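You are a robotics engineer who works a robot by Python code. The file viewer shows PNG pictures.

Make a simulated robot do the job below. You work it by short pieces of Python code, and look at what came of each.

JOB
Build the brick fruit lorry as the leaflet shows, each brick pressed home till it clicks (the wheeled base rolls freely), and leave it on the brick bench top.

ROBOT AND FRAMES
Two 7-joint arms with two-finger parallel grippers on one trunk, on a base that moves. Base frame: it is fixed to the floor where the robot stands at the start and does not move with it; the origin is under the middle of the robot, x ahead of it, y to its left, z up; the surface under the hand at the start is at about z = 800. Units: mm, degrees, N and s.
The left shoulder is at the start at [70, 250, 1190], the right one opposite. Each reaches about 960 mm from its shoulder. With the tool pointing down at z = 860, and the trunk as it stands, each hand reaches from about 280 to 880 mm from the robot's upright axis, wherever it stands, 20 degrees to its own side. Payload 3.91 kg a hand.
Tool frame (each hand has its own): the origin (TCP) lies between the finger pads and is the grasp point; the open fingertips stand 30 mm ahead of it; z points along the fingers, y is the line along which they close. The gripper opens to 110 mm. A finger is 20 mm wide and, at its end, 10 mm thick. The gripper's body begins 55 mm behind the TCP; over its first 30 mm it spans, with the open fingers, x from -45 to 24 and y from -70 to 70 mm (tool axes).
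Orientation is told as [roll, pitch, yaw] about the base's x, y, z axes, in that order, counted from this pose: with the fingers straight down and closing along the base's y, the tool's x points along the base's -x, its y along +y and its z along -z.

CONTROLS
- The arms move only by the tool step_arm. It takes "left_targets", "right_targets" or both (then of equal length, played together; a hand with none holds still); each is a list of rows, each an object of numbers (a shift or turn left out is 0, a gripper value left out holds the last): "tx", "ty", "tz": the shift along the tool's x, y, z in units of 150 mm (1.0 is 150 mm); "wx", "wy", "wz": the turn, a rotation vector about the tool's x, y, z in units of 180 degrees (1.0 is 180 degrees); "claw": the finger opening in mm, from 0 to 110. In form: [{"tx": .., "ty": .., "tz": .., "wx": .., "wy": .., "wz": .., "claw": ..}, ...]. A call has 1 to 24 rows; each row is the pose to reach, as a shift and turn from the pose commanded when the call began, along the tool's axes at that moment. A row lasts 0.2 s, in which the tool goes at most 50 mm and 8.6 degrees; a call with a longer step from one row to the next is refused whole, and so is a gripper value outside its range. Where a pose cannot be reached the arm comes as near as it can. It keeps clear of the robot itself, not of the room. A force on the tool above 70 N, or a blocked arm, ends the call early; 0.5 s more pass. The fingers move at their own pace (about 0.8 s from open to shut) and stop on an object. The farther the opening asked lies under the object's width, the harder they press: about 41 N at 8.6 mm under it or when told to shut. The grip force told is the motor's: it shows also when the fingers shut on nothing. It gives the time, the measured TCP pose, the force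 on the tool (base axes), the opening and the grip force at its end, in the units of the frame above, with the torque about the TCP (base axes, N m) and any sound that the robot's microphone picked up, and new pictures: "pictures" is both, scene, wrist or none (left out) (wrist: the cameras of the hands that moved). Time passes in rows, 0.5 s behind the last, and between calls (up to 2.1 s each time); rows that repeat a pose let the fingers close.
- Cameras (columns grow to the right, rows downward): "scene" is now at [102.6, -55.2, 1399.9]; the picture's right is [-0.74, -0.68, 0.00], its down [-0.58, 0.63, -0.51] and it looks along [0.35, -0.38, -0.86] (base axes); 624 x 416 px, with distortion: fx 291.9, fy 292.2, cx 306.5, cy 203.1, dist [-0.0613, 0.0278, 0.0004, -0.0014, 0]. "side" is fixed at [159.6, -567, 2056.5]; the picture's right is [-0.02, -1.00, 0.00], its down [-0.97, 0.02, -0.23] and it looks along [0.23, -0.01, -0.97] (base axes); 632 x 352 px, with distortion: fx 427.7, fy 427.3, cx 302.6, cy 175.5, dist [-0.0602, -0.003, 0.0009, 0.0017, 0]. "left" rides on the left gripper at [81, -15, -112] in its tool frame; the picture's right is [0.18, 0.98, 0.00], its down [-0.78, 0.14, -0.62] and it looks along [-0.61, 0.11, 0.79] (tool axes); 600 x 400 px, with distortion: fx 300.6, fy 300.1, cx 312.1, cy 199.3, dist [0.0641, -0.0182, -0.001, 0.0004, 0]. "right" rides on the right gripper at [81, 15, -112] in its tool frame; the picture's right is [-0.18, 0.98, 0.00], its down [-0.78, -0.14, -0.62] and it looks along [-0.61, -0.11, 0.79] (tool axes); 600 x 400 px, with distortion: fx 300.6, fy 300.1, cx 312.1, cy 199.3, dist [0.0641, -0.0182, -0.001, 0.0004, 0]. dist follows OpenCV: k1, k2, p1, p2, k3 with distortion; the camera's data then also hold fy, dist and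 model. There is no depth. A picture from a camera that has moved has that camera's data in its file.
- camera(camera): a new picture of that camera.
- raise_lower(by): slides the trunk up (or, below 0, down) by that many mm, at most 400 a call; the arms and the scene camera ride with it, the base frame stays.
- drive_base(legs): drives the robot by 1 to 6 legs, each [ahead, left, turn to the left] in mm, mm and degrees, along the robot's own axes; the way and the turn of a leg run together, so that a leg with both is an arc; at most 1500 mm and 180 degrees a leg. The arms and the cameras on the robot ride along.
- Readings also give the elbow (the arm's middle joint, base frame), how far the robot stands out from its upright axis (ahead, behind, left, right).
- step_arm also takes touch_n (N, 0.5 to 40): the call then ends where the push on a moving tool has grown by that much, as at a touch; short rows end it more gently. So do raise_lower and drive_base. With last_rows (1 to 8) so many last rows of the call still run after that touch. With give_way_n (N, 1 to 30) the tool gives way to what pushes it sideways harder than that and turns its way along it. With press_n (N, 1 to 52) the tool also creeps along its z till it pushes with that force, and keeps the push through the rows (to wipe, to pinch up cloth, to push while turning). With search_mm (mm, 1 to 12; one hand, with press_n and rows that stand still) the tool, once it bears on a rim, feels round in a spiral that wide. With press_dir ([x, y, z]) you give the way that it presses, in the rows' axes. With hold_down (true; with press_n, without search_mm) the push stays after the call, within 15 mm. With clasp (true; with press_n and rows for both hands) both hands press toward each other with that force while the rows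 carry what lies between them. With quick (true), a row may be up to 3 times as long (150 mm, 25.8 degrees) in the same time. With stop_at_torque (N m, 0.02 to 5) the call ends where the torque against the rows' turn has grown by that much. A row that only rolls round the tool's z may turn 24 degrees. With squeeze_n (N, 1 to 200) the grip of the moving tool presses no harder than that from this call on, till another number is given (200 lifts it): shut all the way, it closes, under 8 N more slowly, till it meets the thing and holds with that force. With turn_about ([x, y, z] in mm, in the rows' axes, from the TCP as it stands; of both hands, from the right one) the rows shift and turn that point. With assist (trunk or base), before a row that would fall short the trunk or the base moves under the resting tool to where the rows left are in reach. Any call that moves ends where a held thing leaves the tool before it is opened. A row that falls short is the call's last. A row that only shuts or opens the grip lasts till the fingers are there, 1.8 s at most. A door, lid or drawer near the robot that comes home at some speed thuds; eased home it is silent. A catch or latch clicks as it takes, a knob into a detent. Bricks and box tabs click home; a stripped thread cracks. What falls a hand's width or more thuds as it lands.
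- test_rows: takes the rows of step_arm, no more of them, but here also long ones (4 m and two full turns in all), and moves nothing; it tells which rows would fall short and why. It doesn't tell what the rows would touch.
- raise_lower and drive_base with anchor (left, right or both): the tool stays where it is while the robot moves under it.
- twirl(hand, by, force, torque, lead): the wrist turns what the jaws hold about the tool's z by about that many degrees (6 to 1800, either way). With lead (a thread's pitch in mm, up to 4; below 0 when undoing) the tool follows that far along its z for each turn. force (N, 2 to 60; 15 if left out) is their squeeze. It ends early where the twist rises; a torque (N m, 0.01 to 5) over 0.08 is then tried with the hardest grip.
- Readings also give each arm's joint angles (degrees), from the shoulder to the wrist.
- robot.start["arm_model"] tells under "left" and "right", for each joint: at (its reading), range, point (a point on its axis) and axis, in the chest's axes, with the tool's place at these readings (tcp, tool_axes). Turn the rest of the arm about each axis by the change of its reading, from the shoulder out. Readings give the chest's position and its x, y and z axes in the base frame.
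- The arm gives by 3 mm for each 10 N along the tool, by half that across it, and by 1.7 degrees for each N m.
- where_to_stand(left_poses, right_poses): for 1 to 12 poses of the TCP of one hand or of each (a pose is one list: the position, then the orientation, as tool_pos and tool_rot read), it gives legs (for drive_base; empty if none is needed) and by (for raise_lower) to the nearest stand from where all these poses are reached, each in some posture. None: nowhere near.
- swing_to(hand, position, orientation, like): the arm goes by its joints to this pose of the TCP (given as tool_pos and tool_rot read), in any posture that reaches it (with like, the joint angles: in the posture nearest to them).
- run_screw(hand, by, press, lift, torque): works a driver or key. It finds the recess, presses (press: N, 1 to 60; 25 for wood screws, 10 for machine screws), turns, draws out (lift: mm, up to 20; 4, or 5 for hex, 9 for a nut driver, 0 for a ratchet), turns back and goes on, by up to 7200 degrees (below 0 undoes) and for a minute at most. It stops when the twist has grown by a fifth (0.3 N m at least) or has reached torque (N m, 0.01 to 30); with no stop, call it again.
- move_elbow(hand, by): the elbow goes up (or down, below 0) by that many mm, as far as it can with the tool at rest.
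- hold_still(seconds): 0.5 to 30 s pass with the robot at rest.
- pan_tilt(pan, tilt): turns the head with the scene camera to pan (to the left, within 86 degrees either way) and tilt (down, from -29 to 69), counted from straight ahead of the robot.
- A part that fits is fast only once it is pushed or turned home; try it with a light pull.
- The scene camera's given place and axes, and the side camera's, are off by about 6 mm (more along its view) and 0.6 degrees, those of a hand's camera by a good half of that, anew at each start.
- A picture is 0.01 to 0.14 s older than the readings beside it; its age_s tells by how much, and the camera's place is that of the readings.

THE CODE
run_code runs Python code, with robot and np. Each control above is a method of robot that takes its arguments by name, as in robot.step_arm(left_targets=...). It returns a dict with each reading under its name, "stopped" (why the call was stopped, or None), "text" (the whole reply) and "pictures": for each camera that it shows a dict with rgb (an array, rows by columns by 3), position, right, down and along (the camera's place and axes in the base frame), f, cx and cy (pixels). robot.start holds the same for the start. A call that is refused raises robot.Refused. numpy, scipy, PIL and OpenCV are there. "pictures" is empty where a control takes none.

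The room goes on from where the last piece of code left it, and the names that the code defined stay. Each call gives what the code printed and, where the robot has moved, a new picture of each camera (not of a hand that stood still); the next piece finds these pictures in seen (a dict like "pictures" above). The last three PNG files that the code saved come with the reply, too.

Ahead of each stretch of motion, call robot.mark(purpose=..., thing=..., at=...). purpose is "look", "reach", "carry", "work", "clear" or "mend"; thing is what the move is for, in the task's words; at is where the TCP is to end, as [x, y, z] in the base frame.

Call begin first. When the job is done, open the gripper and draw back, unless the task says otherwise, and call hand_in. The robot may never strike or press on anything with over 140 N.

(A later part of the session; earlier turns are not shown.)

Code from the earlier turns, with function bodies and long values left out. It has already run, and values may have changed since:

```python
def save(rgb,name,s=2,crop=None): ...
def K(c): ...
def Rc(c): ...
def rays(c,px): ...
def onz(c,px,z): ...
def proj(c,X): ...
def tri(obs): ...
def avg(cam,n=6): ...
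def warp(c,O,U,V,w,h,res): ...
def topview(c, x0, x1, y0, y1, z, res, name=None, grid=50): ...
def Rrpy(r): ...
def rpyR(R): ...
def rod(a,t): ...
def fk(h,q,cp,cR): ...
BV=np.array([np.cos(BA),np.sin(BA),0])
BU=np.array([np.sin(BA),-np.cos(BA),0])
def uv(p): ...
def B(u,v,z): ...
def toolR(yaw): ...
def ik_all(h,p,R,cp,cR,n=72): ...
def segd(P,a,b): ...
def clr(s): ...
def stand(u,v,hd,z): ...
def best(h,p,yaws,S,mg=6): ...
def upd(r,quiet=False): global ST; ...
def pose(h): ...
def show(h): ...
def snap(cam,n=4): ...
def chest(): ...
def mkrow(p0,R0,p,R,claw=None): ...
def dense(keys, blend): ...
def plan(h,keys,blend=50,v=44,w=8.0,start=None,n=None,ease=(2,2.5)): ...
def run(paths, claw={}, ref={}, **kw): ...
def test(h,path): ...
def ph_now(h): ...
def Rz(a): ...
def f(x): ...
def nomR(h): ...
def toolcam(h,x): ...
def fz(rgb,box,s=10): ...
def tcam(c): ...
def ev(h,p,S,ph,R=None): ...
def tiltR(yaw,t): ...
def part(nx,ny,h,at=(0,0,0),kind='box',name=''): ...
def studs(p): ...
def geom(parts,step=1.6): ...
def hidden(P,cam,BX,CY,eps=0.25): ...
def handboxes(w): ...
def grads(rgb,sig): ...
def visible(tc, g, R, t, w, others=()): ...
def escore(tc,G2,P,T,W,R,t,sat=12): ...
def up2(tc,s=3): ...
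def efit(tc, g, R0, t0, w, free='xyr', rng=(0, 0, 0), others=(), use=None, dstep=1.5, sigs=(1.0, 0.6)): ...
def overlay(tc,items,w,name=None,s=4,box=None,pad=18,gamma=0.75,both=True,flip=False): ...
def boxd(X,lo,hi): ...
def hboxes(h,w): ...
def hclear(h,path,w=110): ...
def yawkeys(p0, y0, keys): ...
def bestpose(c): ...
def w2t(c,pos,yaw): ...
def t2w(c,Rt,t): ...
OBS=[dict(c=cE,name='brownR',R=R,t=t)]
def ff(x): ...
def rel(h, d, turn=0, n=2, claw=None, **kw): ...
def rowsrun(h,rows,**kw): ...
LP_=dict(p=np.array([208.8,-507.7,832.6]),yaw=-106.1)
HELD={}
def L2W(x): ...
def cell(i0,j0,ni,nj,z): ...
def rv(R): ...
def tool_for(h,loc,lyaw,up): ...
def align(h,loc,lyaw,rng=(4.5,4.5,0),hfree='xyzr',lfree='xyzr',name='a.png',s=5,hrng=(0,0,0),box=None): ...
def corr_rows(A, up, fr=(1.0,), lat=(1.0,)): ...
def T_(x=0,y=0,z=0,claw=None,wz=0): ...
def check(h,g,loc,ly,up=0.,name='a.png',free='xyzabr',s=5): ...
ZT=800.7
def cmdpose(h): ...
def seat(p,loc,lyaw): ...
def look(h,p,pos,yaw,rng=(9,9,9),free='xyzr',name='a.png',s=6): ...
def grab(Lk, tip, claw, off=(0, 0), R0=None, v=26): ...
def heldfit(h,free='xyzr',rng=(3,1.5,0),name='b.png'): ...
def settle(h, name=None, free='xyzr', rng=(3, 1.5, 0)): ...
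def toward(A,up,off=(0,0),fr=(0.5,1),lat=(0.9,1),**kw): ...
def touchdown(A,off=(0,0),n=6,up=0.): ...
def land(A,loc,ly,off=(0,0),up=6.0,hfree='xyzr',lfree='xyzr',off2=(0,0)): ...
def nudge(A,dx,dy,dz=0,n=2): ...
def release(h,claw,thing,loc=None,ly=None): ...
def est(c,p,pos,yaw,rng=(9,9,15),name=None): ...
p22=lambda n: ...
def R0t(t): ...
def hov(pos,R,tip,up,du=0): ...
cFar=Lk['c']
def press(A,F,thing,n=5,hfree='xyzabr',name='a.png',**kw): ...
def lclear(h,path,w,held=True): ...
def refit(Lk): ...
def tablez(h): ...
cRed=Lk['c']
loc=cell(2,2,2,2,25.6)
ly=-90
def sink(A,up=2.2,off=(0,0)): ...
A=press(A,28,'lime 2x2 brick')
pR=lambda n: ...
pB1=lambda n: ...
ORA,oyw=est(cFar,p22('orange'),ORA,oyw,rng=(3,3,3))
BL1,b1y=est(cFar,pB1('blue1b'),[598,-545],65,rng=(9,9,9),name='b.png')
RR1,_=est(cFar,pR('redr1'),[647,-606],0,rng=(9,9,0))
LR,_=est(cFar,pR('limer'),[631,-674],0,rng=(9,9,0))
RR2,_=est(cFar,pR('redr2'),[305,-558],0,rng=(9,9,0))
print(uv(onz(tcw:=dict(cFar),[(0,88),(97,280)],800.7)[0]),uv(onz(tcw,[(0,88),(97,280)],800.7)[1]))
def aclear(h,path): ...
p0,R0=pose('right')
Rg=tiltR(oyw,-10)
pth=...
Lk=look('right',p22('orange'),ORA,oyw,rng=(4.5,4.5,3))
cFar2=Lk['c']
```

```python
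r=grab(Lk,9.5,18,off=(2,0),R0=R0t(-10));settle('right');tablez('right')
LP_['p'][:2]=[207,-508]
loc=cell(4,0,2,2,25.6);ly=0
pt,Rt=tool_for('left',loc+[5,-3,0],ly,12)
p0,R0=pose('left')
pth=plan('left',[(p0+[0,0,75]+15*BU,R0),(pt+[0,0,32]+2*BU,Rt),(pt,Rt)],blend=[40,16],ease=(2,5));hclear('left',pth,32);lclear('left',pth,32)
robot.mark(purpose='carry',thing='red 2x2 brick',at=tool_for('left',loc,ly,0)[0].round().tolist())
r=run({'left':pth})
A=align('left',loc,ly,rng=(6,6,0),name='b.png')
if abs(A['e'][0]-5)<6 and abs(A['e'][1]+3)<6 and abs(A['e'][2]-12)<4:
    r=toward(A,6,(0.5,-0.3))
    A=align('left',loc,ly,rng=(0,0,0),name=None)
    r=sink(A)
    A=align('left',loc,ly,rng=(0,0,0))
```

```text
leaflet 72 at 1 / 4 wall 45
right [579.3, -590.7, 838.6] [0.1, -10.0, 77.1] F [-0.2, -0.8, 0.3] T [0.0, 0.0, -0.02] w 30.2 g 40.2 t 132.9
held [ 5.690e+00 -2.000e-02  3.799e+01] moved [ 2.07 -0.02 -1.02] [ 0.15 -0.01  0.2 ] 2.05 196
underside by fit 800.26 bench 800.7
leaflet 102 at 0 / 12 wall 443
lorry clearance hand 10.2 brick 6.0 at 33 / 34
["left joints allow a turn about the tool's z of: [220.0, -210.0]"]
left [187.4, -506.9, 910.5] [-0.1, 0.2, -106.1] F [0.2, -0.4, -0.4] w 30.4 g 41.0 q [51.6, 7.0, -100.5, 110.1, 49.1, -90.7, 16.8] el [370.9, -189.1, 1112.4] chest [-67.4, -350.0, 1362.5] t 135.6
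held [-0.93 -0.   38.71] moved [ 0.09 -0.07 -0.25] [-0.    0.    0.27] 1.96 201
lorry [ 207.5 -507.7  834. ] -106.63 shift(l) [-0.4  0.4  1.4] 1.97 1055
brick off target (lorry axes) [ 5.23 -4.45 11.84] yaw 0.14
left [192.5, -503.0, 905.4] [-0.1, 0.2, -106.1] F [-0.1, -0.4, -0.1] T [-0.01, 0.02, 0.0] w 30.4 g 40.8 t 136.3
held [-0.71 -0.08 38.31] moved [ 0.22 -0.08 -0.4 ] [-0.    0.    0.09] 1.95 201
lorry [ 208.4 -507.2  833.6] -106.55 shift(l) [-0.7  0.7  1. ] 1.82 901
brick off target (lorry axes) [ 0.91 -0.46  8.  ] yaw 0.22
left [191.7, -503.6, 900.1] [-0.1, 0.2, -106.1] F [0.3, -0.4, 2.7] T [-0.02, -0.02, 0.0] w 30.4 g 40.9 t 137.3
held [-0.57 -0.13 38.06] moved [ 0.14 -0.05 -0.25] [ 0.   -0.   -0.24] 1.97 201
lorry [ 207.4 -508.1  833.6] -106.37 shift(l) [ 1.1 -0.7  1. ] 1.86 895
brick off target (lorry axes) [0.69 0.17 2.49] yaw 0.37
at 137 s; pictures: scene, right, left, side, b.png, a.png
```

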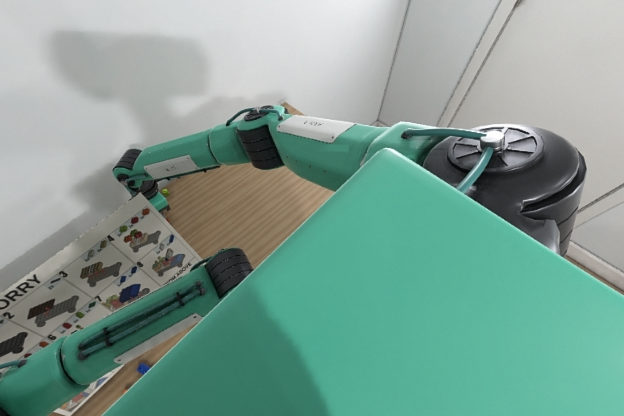

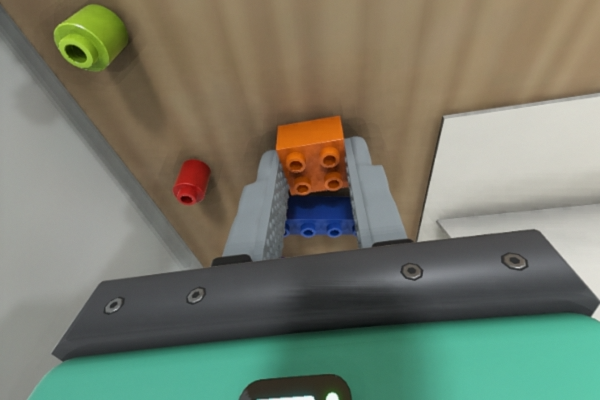

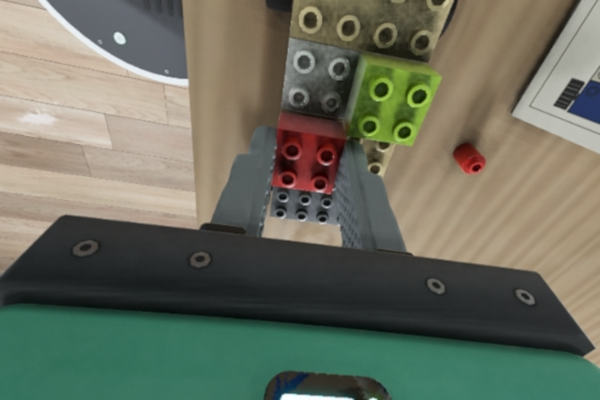

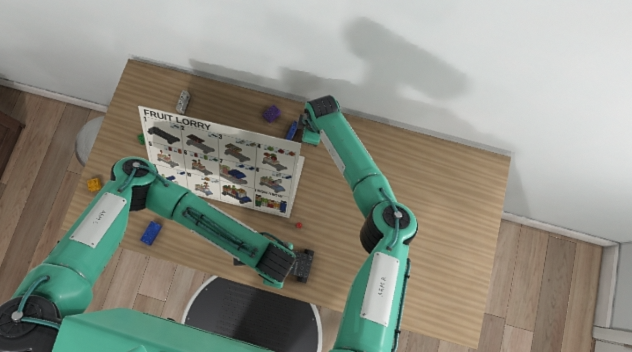

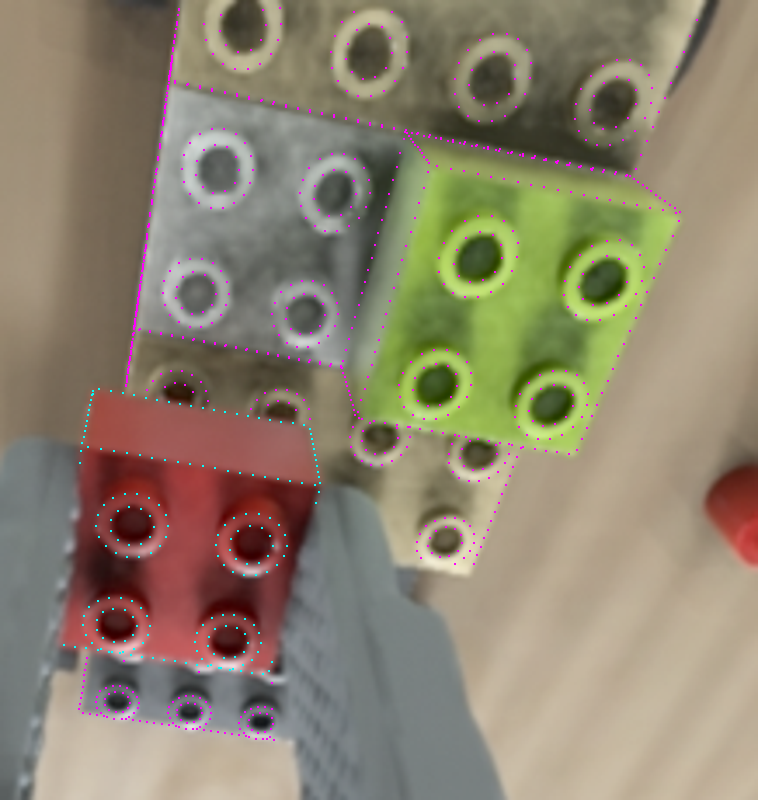

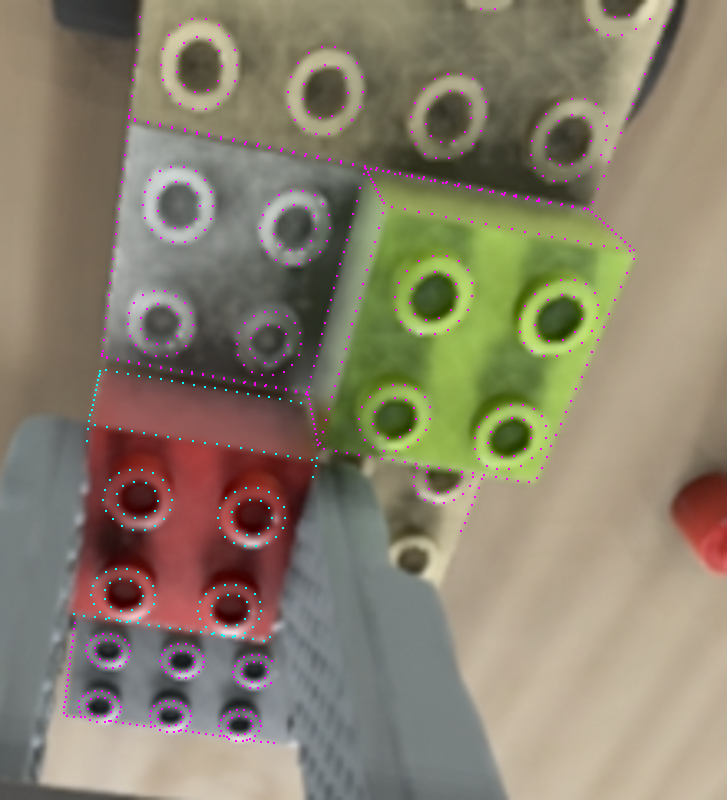

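```python
A=press(A,26,'red 2x2 brick')
for o in OBS[::-1]:
    if o['name']=='lorry' and o['c']['hand']=='right': break
tc=tcam(o['c']);cam=o['R'].T@(tc['position']-o['t'])
for px in[(252,72),(485,26)]:
    d=o['R'].T@rays(tc,[px])[0];print([(cam+d*(zz-cam[2])/d[2]).round(1) for zz in(-16,-19)])
save(o['c']['rgb'],'c.png',4,(210,0,540,130))
if A['click'] and abs(A['e'][2])<1.5:
    release('left',44,'red 2x2 brick',loc,ly)
    OR,_=est(cRed,pR('oranger'),[352,-217],0,rng=(9,9,0))
    BL1a,b1ay=est(cRed,pB1('blue1a'),[334,-270],-88,rng=(9,9,9))
    p0,R0=pose('left');Rg=toolR(-106.4)
    pth=plan('left',[(p0+[0,0,45],R0),(hov(OR,Rg,8,95,60),Rg),(hov(OR,Rg,8,45),Rg)],blend=[22,50],v=46)
    hclear('left',pth,44);lclear('left',pth,44,False);hclear('left',[(hov(OR,Rg,8,0),Rg)],36)
```

```text
['heard: click']
left [192.3, -505.8, 896.5] [0.1, 0.0, -106.3] F [-0.1, -0.3, 24.9] T [0.02, -0.02, 0.04] w 30.4 g 41.1 t 138.5
held [ 0.22 -0.53 37.26] moved [ 0.79 -0.41 -0.8 ] [1.01 0.59 0.23] 1.92 203
lorry [ 207.8 -508.8  833.1] -106.49 shift(l) [0.6 0.6 0.5] 1.89 856
brick off target (lorry axes) [-0.09 -0.24  0.05] yaw -0.09
[array([-62. ,  49.4, -16. ]), array([-62.7,  48.2, -19. ])]
[array([ 63.7,  48.2, -16. ]), array([ 65.1,  47. , -19. ])]
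left [192.4, -503.5, 894.5] [-0.4, 0.5, -106.2] F [-0.1, 0.4, -0.3] T [0.0, 0.0, 0.02] w 44.1 g 0.0 t 139.4
oranger [ 353.1 -213.3  800.7] [107. 398.] 1.2 1.95 76
blue1a [ 334.  -266.4  800.7] [163. 395.] -87.2 1.81 169
leaflet 43 at 10 / 11 wall 369
lorry clearance hand 5.7 brick 99.0 at 0 / 31
leaflet 25 at 0 / 1 wall 369
at 139 s; pictures: scene, left, side, a.png, c.png
```

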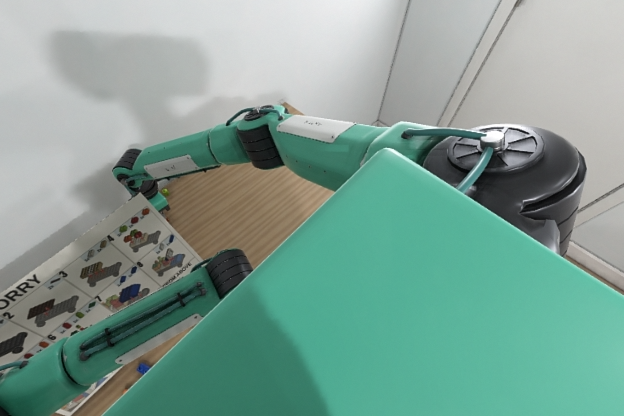

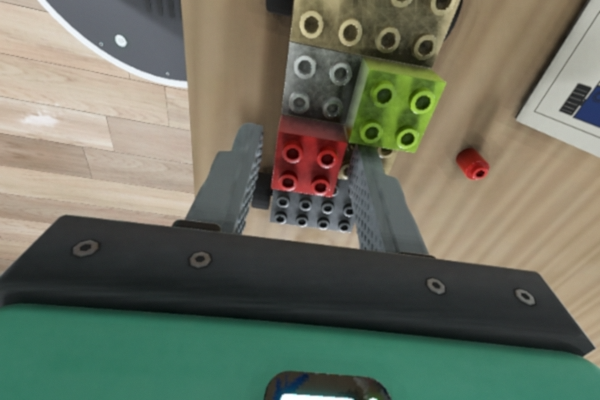

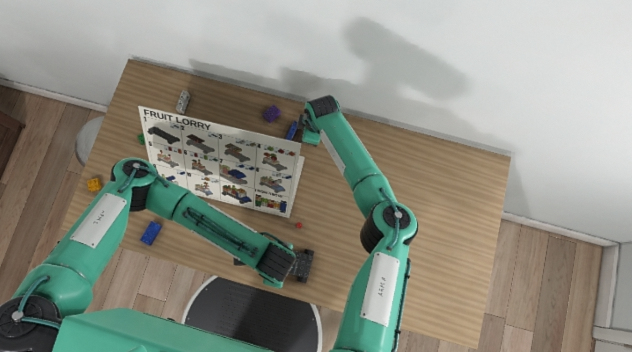

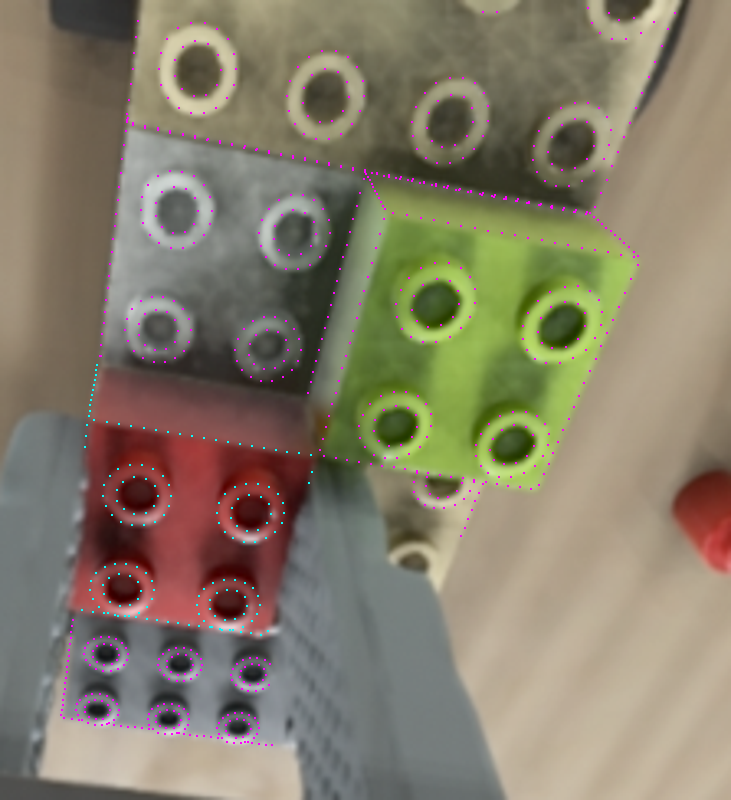

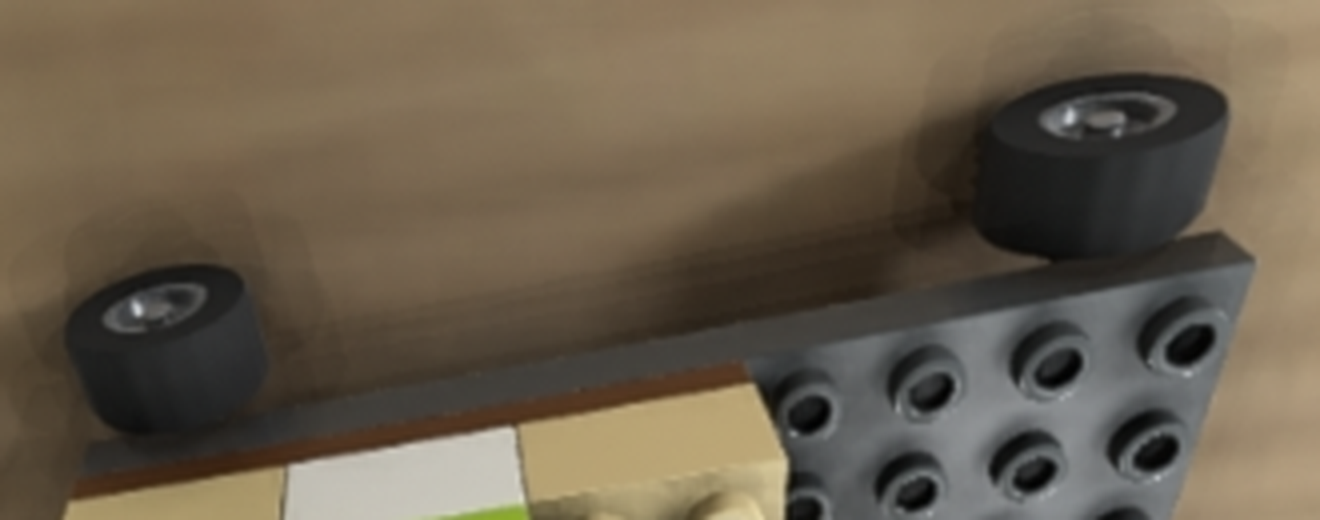

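```python
Rg=toolR(-20)
pth=plan('left',[(p0+[0,0,45],R0),(hov(OR,Rg,8,90,50),toolR(-32)),(hov(OR,Rg,8,42),Rg)],blend=[22,45],v=46)
hclear('left',pth,44);lclear('left',pth,44,False);hclear('left',[(hov(OR,Rg,8,0),Rg)],36)
robot.mark(purpose='reach',thing='orange round brick',at=hov(OR,Rg,8,0).round().tolist())
r=run({'left':pth},claw={'left':[44,44,44,36]})
def lookr(h,p,pos,name='a.png',rng=(7.5,7.5,0)):
    c=snap(h,6);tc=tcam(c);g=geom([p],0.8);pw_,Rw=bestpose(c);yw=np.degrees(np.arctan2(-Rw[0,1],Rw[1,1]))
    R,t,scv,n=efit(tc,g,*w2t(c,[pos[0],pos[1],ZT],yw),c['w'],'xy',rng=rng,dstep=1.0);pw,yw=t2w(c,R,t)
    print('round in tool',t.round(2),'world',pw.round(1),round(yw,2),'score',round(scv,2),n)
    if name: overlay(tc,[(g,R,t)],c['w'],name,s=7,both=True,pad=20)
    return dict(h=h,c=c,g=g,R=R,t=t,p=p,pw=pw,yw=yw)
Lk=lookr('left',pR('oranger'),OR)
```

```text
leaflet 59 at 13 / 14 wall 378
lorry clearance hand 6.1 brick 99.0 at 0 / 40
leaflet 42 at 0 / 1 wall 387
["left joints allow a turn about the tool's z of: [260.0, -180.0]"]
left [353.1, -214.9, 881.0] [-0.1, -0.1, -20.1] F [0.2, 0.2, -0.2] w 36.2 g 0.1 q [36.7, 56.0, -79.4, 121.0, 46.6, -76.3, 63.9] el [295.4, 138.4, 1172.7] chest [-67.8, -346.8, 1363.1] t 143.0
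round in tool [ 1.04 -0.4  79.61] world [ 351.9 -214.3  800.7] -20.06 score 1.68 152
at 143 s; pictures: scene, left, side, a.png
```

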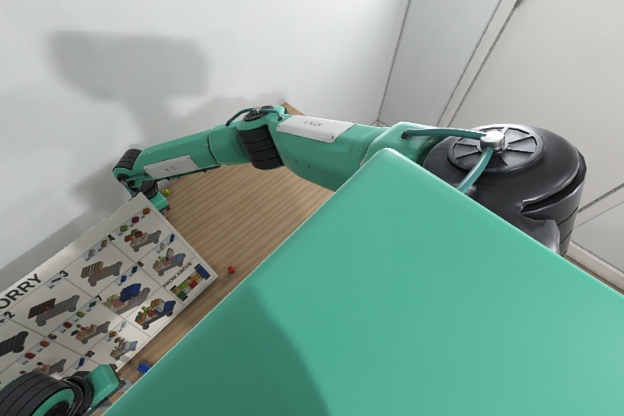

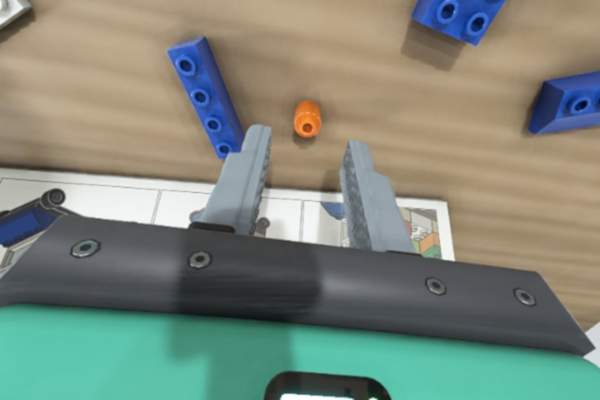

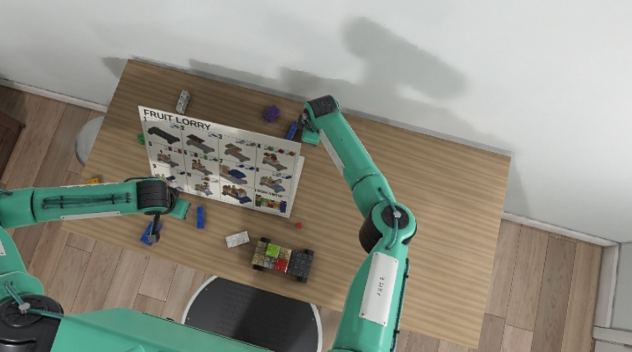

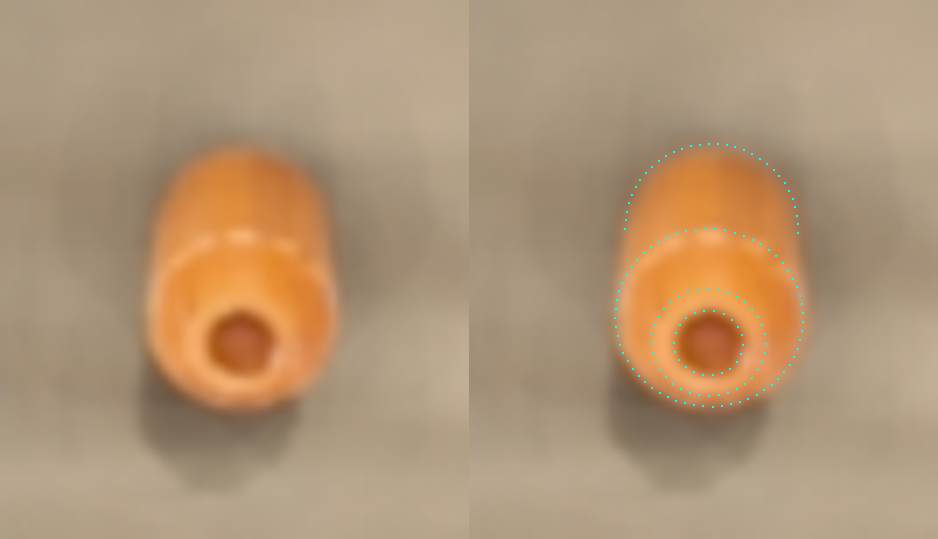

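```python
cOR=Lk['c']
def settler(h,name='c.png'):
    c=snap(h,6);tc=tcam(c);H=HELD[h];pw_,Rw=bestpose(c);yw=np.degrees(np.arctan2(-Rw[0,1],Rw[1,1]))
    X=pw_+Rw@H['t'];R,t=w2t(c,np.r_[X[:2],ZT],yw)
    R,t,scv,n=efit(tc,H['g'],R,t,c['w'],'xy',rng=(3,1,0),dstep=0.5)
    R2,t2,s2,n=efit(tc,H['g'],R,t,c['w'],'xyz')
    print('held',t.round(2),'moved',(t-H['t']).round(2),round(scv,2),n,'free z',t2.round(2),round(s2,2));H['R'],H['t'],H['R0']=R,t,R.copy()
    if name: overlay(tc,[(H['g'],R,t)],c['w'],name,s=7,both=True,pad=15)
r=grab(Lk,8.5,0);settler('left')
LP_['p'][:2]=[209,-508]
loc=cell(0,0,2,2,25.6);ly=-90
pt,Rt=tool_for('right',loc+[-5,-3,0],ly,12)
p0,R0=pose('right')
pth=plan('right',[(p0+[0,0,55]+15*BU,R0),(B(535,660,920),tiltR(oyw+8,-10)),(B(535,410,945),tiltR(-228,-10)),(pt+[0,0,34]-2*BU,Rt),(pt,Rt)],blend=[28,60,70,16],ease=(2,5));hclear('right',pth,32);lclear('right',pth,32);aclear('right',pth)
robot.mark(purpose='carry',thing='orange 2x2 brick',at=tool_for('right',loc,ly,0)[0].round().tolist())
```

```text
leaflet 43 at 3 / 4 wall 387
left [352.7, -214.0, 839.8] [-0.2, 0.1, -20.1] F [-0.4, -0.3, -0.9] T [0.02, -0.01, -0.01] w 14.2 g 41.4 t 144.7
held [ 1.   -0.09 38.63] moved [ 1.   -0.09  0.13] 1.41 120 free z [-3.1   0.49 45.02] 1.45
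leaflet 45 at 7 / 18 wall 46
lorry clearance hand 13.2 brick 6.0 at 51 / 52
arm axis to leaflet [88, 105, 124, 141, 152, 153, 153, 162, 179, 196, 204, 207, 213, 226, 233, 229, 223, 221]
at 145 s; pictures: scene, left, side, c.png
```

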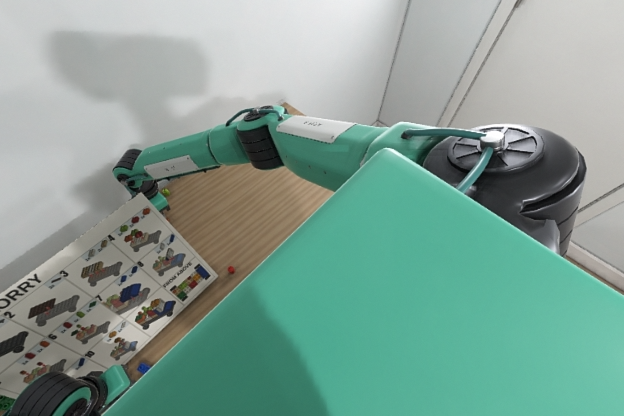

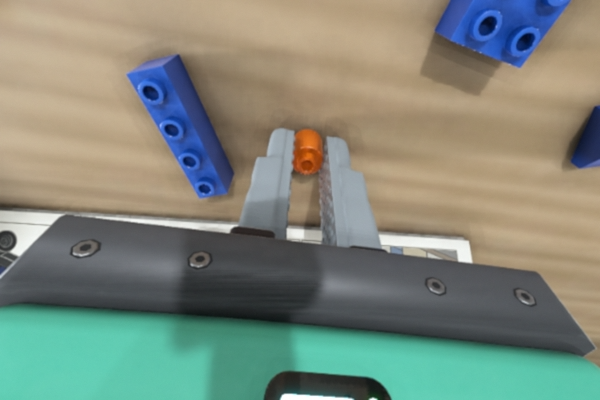

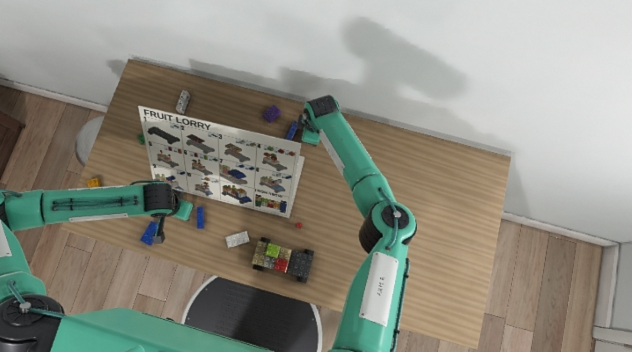

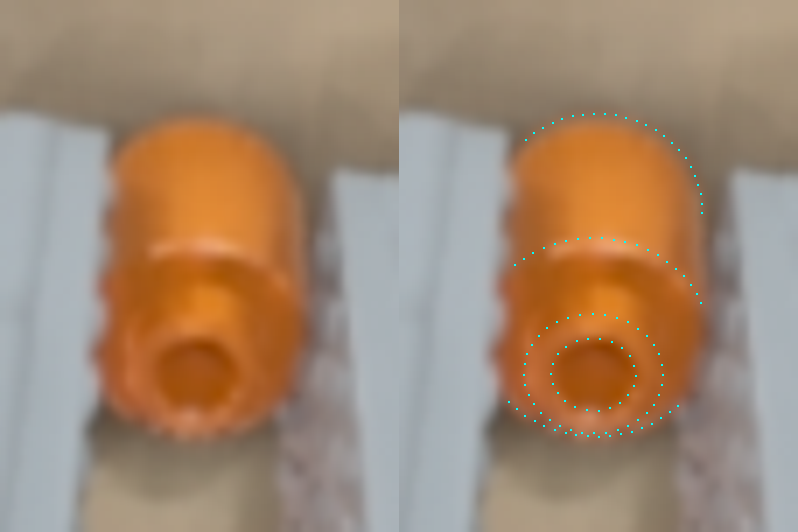

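```python
r=run({'right':pth})
A=align('right',loc,ly,rng=(6,6,0),name='b.png')
if abs(A['e'][0]+5)<6 and abs(A['e'][1]+3)<6 and abs(A['e'][2]-12)<4:
    r=toward(A,6,(-0.5,-0.3))
    A=align('right',loc,ly,rng=(0,0,0),name=None)
    r=sink(A)
    A=align('right',loc,ly,rng=(0,0,0))
```

```text
["right joints allow a turn about the tool's z of: [100.0, -290.0]"]
right [212.8, -438.3, 910.4] [0.2, -9.9, 163.7] F [0.0, -1.1, 0.3] w 30.2 g 40.9 q [58.7, 19.5, -104.8, 115.8, -118.2, 80.4, 101.4] el [205.7, -808.3, 1157.8] chest [-69.2, -347.1, 1362.9] t 148.7
held [ 4.61 -0.14 39.47] moved [-1.09 -0.12  1.48] [-0.03  0.   -0.15] 2.01 194
lorry [ 208.8 -510.7  831.1] -106.08 shift(l) [ 2.7  0.6 -1.5] 1.98 1480
brick off target (lorry axes) [-6.85 -2.82 13.52] yaw -0.37
right [214.5, -444.8, 901.0] [0.3, -9.8, 164.1] F [0.1, 0.3, -0.5] T [-0.01, 0.02, 0.01] w 30.2 g 41.2 t 149.5
held [ 5.09 -0.04 38.74] moved [ 0.49  0.1  -0.73] [-0.06  0.   -0.33] 2.05 196
lorry [ 209.9 -510.7  830.6] -106.11 shift(l) [-0.4  1.  -2. ] 2.02 1531
brick off target (lorry axes) [0.24 0.15 5.81] yaw 0.32
right [213.6, -443.6, 899.4] [0.2, -9.9, 164.0] F [-0.7, 0.9, 3.8] T [-0.03, 0.01, -0.03] w 30.2 g 41.3 t 150.5
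held [ 4.88 -0.13 39.11] moved [-0.21 -0.09  0.37] [-0.09  0.   -0.53] 2.05 196
lorry [ 209.3 -510.3  831.2] -106.25 shift(l) [-0.2 -0.6 -1.4] 2.02 1516
brick off target (lorry axes) [-0.06 -0.61  2.74] yaw 0.6
at 150 s; pictures: scene, right, side, b.png, a.png
```

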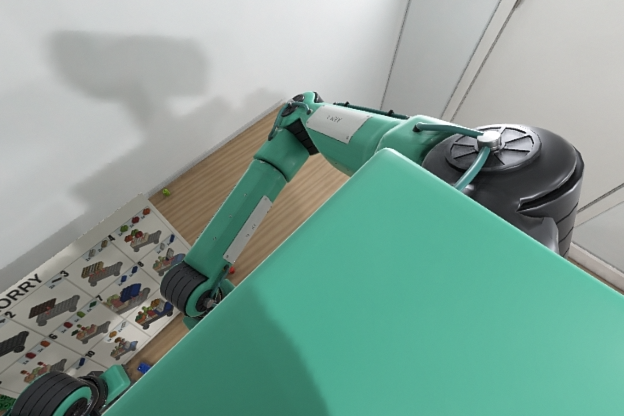

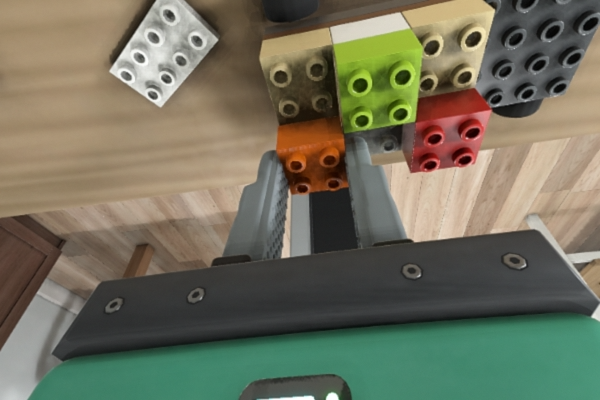

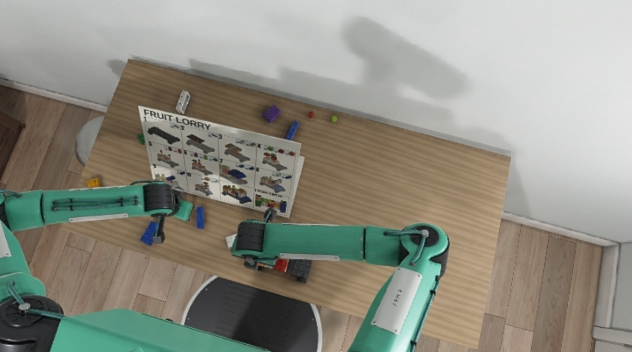

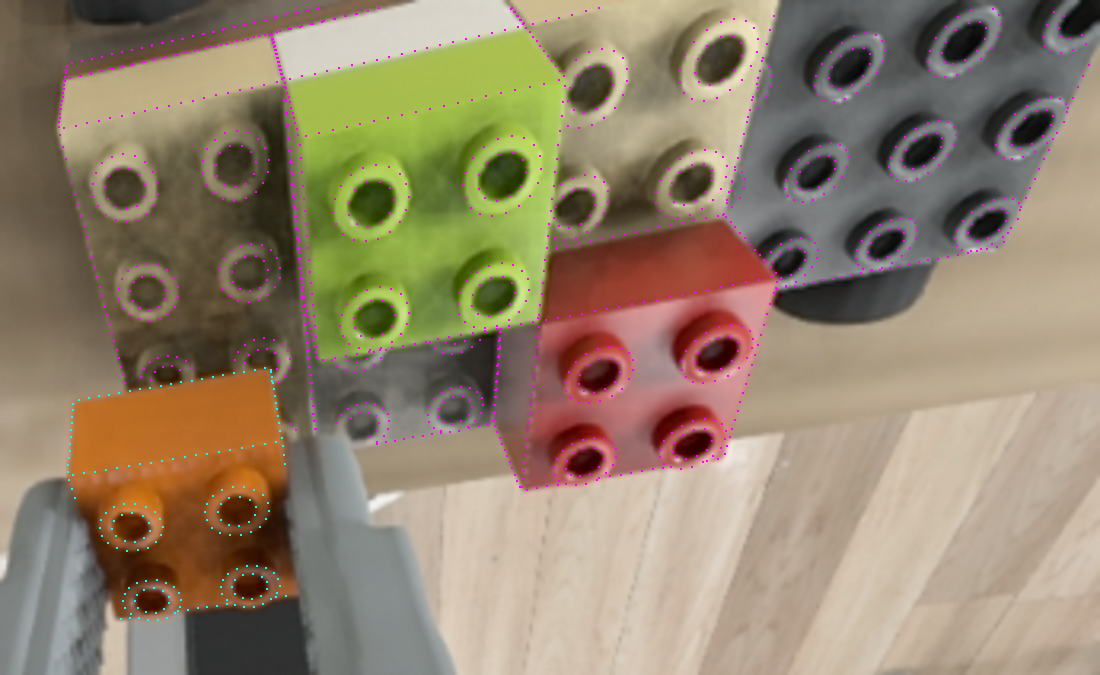

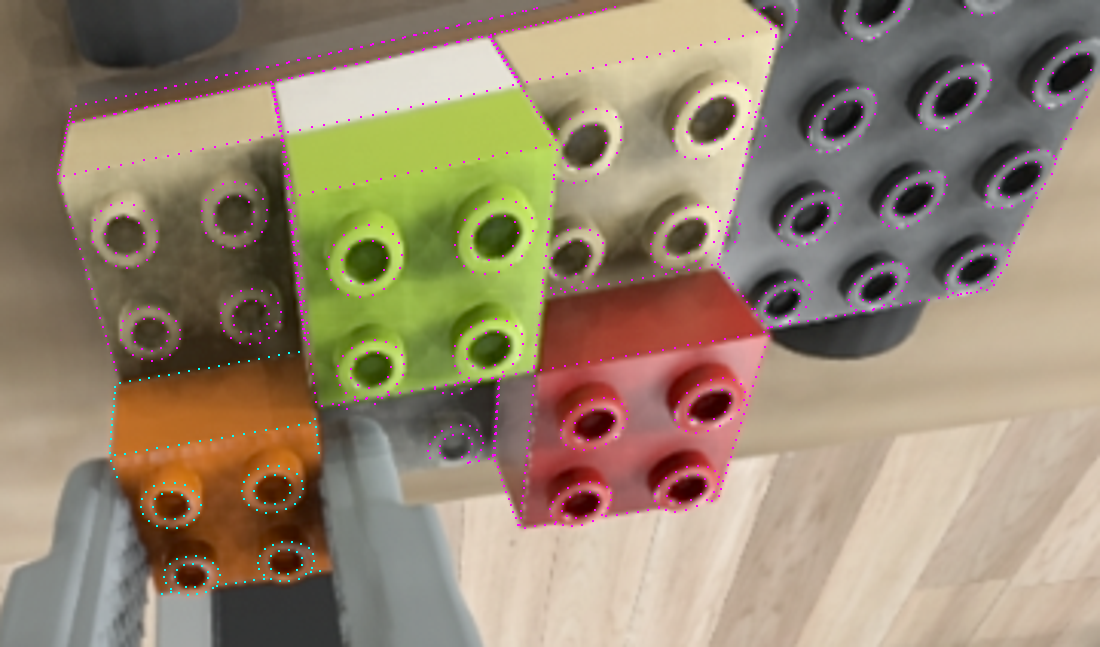

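```python
A=press(A,26,'orange 2x2 brick')
if A['click'] and abs(A['e'][2])<1.5:
    release('right',42,'orange 2x2 brick',loc,ly)
RR1,_=est(cFar2,pR('redr1'),RR1,0,rng=(3,3,0));LR,_=est(cFar2,pR('limer'),LR,0,rng=(3,3,0));BL1,b1y=est(cFar2,pB1('blue1b'),BL1,b1y,rng=(3,3,3))
for yw in(-16,0,12):
    for t in(-10,-15,-20):
        Rg=tiltR(yw,t);print(yw,t,[ev('right',hov(RR1,Rg,8,0),chest(),ph,Rg) for ph in(60,90,120)],[ev('right',hov(RR1,Rg,8,0),(chest()[0]-[0,0,80],chest()[1]),ph,Rg) for ph in(60,90)],end=' ');hclear('right',[(hov(RR1,Rg,8,0),Rg)],34)
```

```text
['heard: click']
right [212.2, -442.4, 895.9] [0.1, -10.0, 164.0] F [-1.6, -0.1, 26.4] T [-0.06, 0.14, -0.06] w 30.2 g 41.4 t 151.6
held [ 4.31 -0.36 39.54] moved [-0.57 -0.23  0.43] [ 0.54 -0.79 -0.38] 2.06 193
lorry [ 208.8 -507.8  831.3] -106.26 shift(l) [-2.2 -1.3 -1.3] 2.0 1513
brick off target (lorry axes) [-0.31 -1.28 -0.96] yaw 0.33
right [212.3, -444.5, 897.1] [0.2, -10.1, 164.0] F [0.1, -0.4, 0.6] T [0.03, 0.0, 0.04] w 42.3 g 0.0 t 152.6
redr1 [ 647.  -603.3  800.7] [400. 789.] 7.5 1.74 71
limer [ 630.8 -674.8  800.7] [473. 793.] 0.9 1.96 77
blue1b [ 594.6 -546.2  800.7] [360. 723.] 64.4 1.78 259
-16 -10 [(53, 14), (50, 16), (44, 15)] [(75, 22), (73, 26)] leaflet 87 at 0 / 1 wall 19
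-16 -15 [(57, 18), (54, 21), (47, 21)] [(70, 22), (71, 29)] leaflet 76 at 0 / 1 wall 27
-16 -20 [(53, 19), (52, 25), (48, 24)] [(63, 21), (67, 31)] leaflet 59 at 0 / 1 wall 35
0 -10 [(62, 15), (59, 17), (53, 17)] [(82, 22), (81, 27)] leaflet 83 at 0 / 1 wall 1
0 -15 [(68, 20), (67, 23), (61, 22)] [(81, 22), (83, 30)] leaflet 68 at 0 / 1 wall 9
0 -20 [(68, 20), (69, 27), (65, 26)] [(78, 21), (82, 33)] leaflet 53 at 0 / 1 wall 16
12 -10 [(66, 16), (64, 17), (58, 17)] [(87, 22), (87, 27)] leaflet 86 at 0 / 1 wall -9
12 -15 [(77, 21), (76, 24), (70, 23)] [(90, 22), (92, 31)] leaflet 68 at 0 / 1 wall -2
12 -20 [(80, 20), (81, 28), (78, 27)] [(90, 22), (94, 34)] leaflet 54 at 0 / 1 wall 4
at 153 s; pictures: scene, right, side, a.png
```

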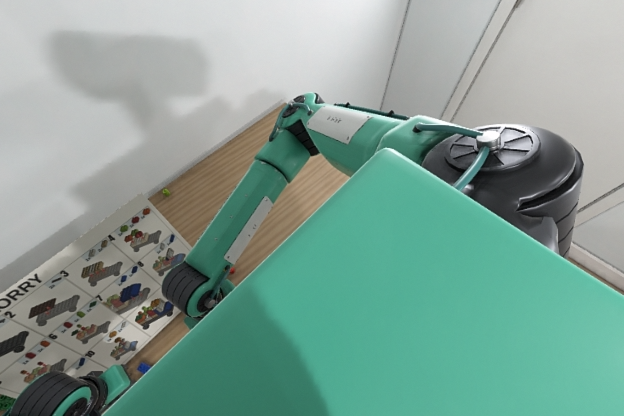

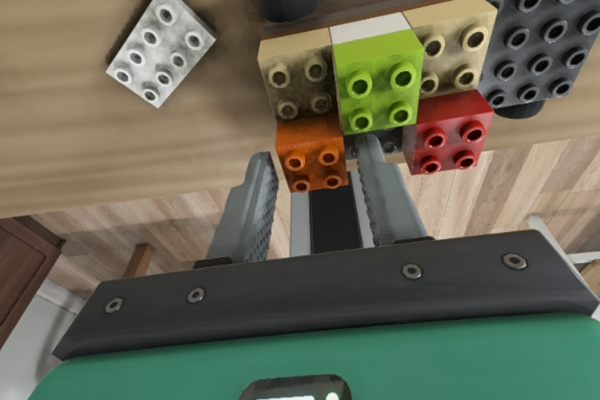

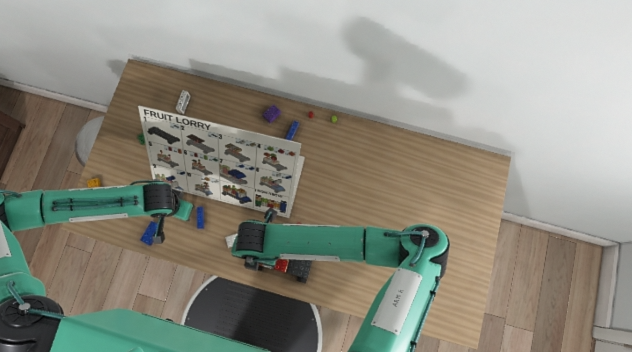

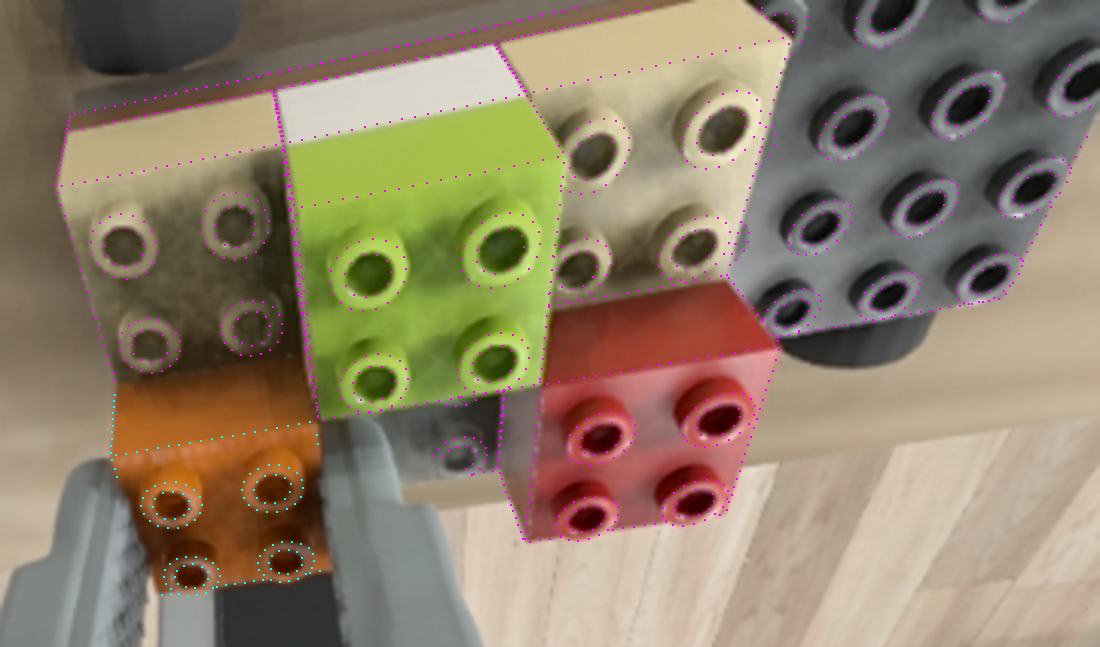

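```python
for yw in(-50,-30,-16,0):
    for t in(0,-12):
        Rg=tiltR(yw,t);print(yw,t,[ev('right',hov(RR2,Rg,8,0),chest(),ph,Rg) for ph in(90,)],end=' ');hclear('right',[(hov(RR2,Rg,8,0),Rg)],34)
p0,R0=pose('right');Rg=tiltR(-16,-10)
pth=plan('right',[(p0+[0,0,42],R0),(B(420,375,940),tiltR(-106,-6)),(B(450,425,925),tiltR(-28,-10)),(hov(RR2,Rg,8,42),Rg)],blend=[20,30,20])
hclear('right',pth,42);lclear('right',pth,42,False);test('right',pth);print(len(pth))
```

```text
-50 0 [(118, 39)] leaflet 0 at 0 / 1 wall 312
-50 -12 [(144, 35)] leaflet 0 at 0 / 1 wall 327
-30 0 [(118, 39)] leaflet 0 at 0 / 1 wall 326
-30 -12 [(151, 35)] leaflet 5 at 0 / 1 wall 346
-16 0 [(118, 39)] leaflet 4 at 0 / 1 wall 340
-16 -12 [(154, 35)] leaflet 4 at 0 / 1 wall 362
0 0 [(118, 39)] leaflet 5 at 0 / 1 wall 325
0 -12 [(156, 35)] leaflet 5 at 0 / 1 wall 343
leaflet 18 at 25 / 26 wall 357
lorry clearance hand 5.3 brick 99.0 at 0 / 76
every row is in reach
26
at 153 s; pictures: scene, side
```

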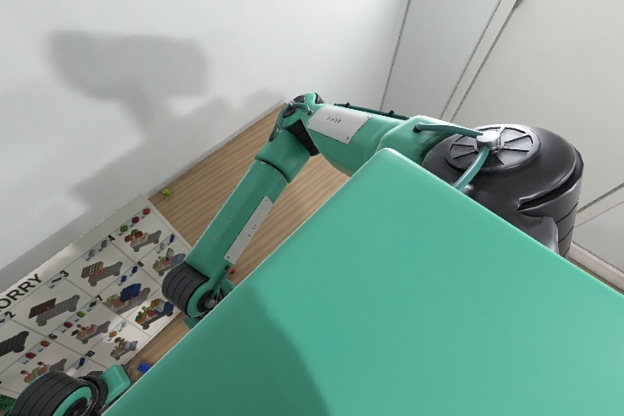

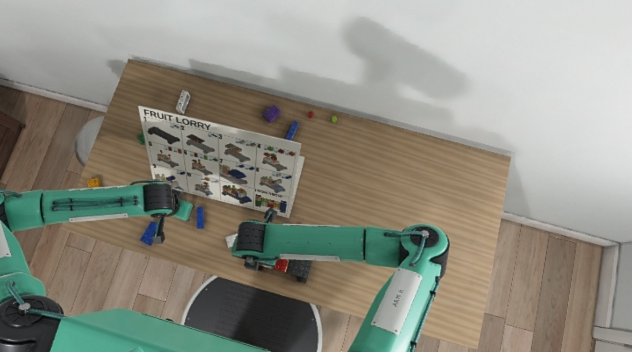

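```python
print(uv(onz(dict(cFar),[(501,207)],803)[0]))
for yw in(-120,-106,-90):
    for t in(0,6):
        Rg=tiltR(yw,t);print(yw,t,[ev('right',hov(RR2,Rg,8,0),chest(),ph,Rg) for ph in(90,)],end=' ');hclear('right',[(hov(RR2,Rg,8,0),Rg)],32)
Rg=tiltR(-106,6)
pth=plan('right',[(p0+[0,0,42],R0),(B(440,400,935),tiltR(-125,3)),(hov(RR2,Rg,8,42),Rg)],blend=[20,35])
hclear('right',pth,42);lclear('right',pth,42,False);print(len(pth))
```

```text
[417.75829052 455.87747451]
-120 0 [(118, 39)] leaflet 11 at 0 / 1 wall 314
-120 6 [(130, 39)] leaflet 20 at 0 / 1 wall 316
-106 0 [(118, 39)] leaflet 8 at 0 / 1 wall 318
-106 6 [(126, 39)] leaflet 17 at 0 / 1 wall 318
-90 0 [(118, 39)] leaflet 0 at 0 / 1 wall 308
-90 6 [(120, 40)] leaflet 0 at 0 / 1 wall 305
leaflet 19 at 14 / 15 wall 318
lorry clearance hand 4.8 brick 99.0 at 0 / 43
15
at 153 s; pictures: none, as the robot has not moved
```

```python
robot.mark(purpose='reach',thing='red round brick',at=hov(RR2,Rg,8,0).round().tolist())
r=run({'right':pth},claw={'right':[42,42,42,42,32]})
Lk=lookr('right',pR('redr2'),RR2)
```

```text
["right joints allow a turn about the tool's z of: [230.0, -190.0]"]
right [307.1, -563.4, 879.7] [0.1, 6.0, -105.9] F [0.2, -0.6, 0.6] w 32.5 g 0.0 q [75.0, 30.0, -121.2, 109.6, -119.2, 53.9, 0.8] el [200.2, -879.1, 1263.7] chest [-69.2, -347.0, 1364.6] t 156.0
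round in tool [-1.43 -3.3  79.39] world [ 305.8 -555.5  800.7] -105.93 score 1.82 152
at 156 s; pictures: scene, right, side, a.png
```

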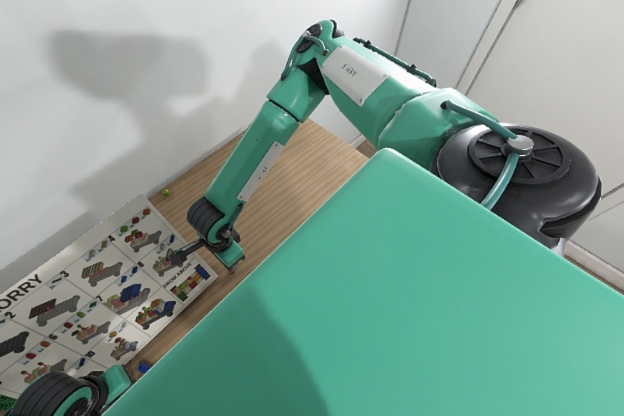

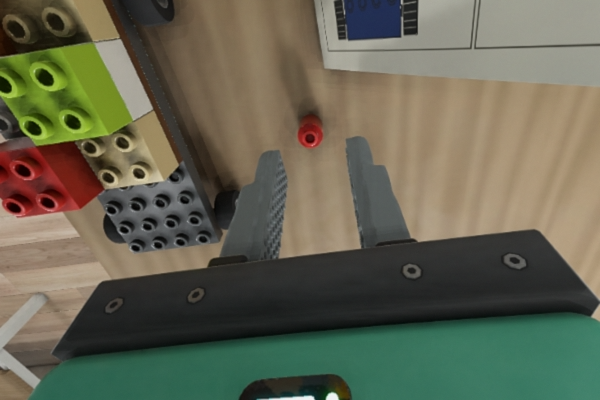

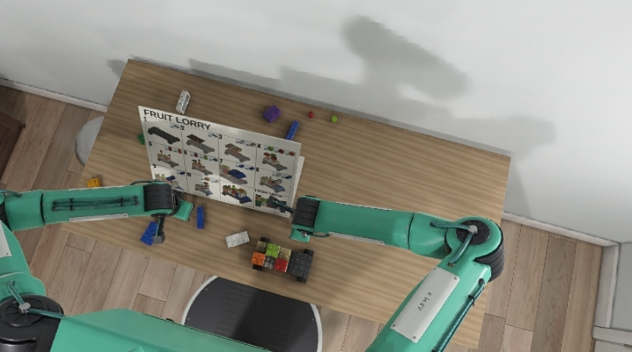

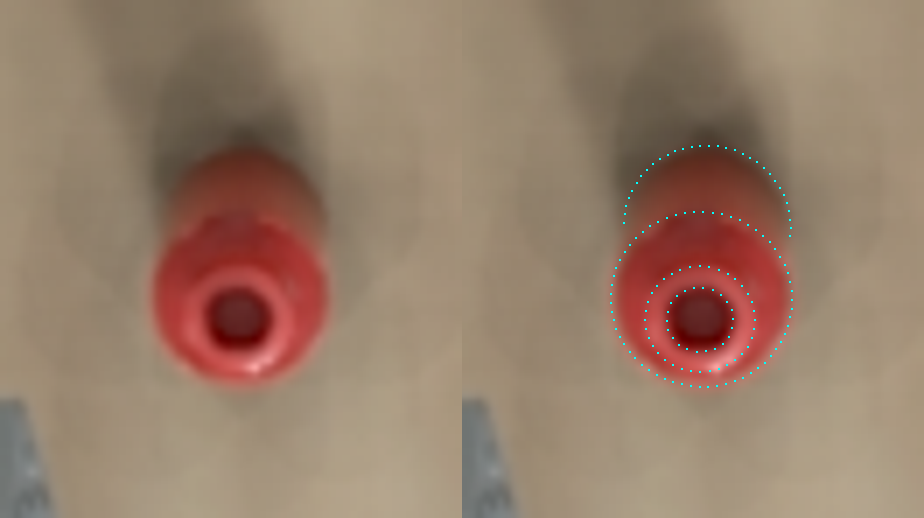

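```python
Rg=tiltR(-106,6);lclear('right',[(hov(Lk['pw'],Rg,8,0),Rg)]*2,32,False)
r=grab(Lk,8.5,0,off=(-0.5,0),R0=R0t(6));settler('right')
loc=cell(5,3,1,1,25.6);ly=0
pt,Rt=tool_for('right',loc+[3,5,0],ly,12)
p0,R0=pose('right')
pth=plan('right',[(p0+[0,0,80]-12*BV,R0),(pt+[0,0,14]+6*BV,Rt),(pt,Rt)],blend=[35,12],ease=(2,4),v=36);hclear('right',pth,16);lclear('right',pth,16)
robot.mark(purpose='carry',thing='red round brick',at=tool_for('right',loc,ly,0)[0].round().tolist())
r=run({'right':pth})
A=align('right',loc,ly,rng=(6,6,0),hfree='xy')
```

```text
lorry clearance hand 27.9 brick 99.0 at 0 / 4
leaflet 13 at 2 / 4 wall 317
right [304.4, -558.7, 839.6] [0.0, 6.0, -106.0] F [-0.3, 0.0, -0.5] T [0.0, 0.0, 0.0] w 14.4 g 41.4 t 157.6
held [-2.01 -0.2  39.42] moved [-0.63 -0.2   1.02] 1.69 118 free z [-3.21 -0.41 41.44] 1.72
leaflet 14 at 0 / 7 wall 322
lorry clearance hand 10.5 brick 7.5 at 18 / 19
["right joints allow a turn about the tool's z of: [220.0, -210.0]"]
right [233.3, -527.7, 909.1] [0.2, 6.0, -106.4] F [0.3, 0.1, 0.4] w 14.4 g 40.9 q [73.9, 29.9, -121.9, 122.6, -128.2, 60.9, 15.4] el [198.0, -878.8, 1254.1] chest [-69.0, -348.4, 1365.6] t 159.5
held [-2.07 -0.1  39.42] moved [-0.06  0.1  -0.01] [0. 0. 0.] 1.83 120
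lorry [ 208.3 -508.8  832.9] -106.26 shift(l) [ 1.  -0.2  0.3] 1.97 1306
brick off target (lorry axes) [ 1.    5.62 11.11] yaw -0.21
at 159 s; pictures: scene, right, side, c.png, a.png
```

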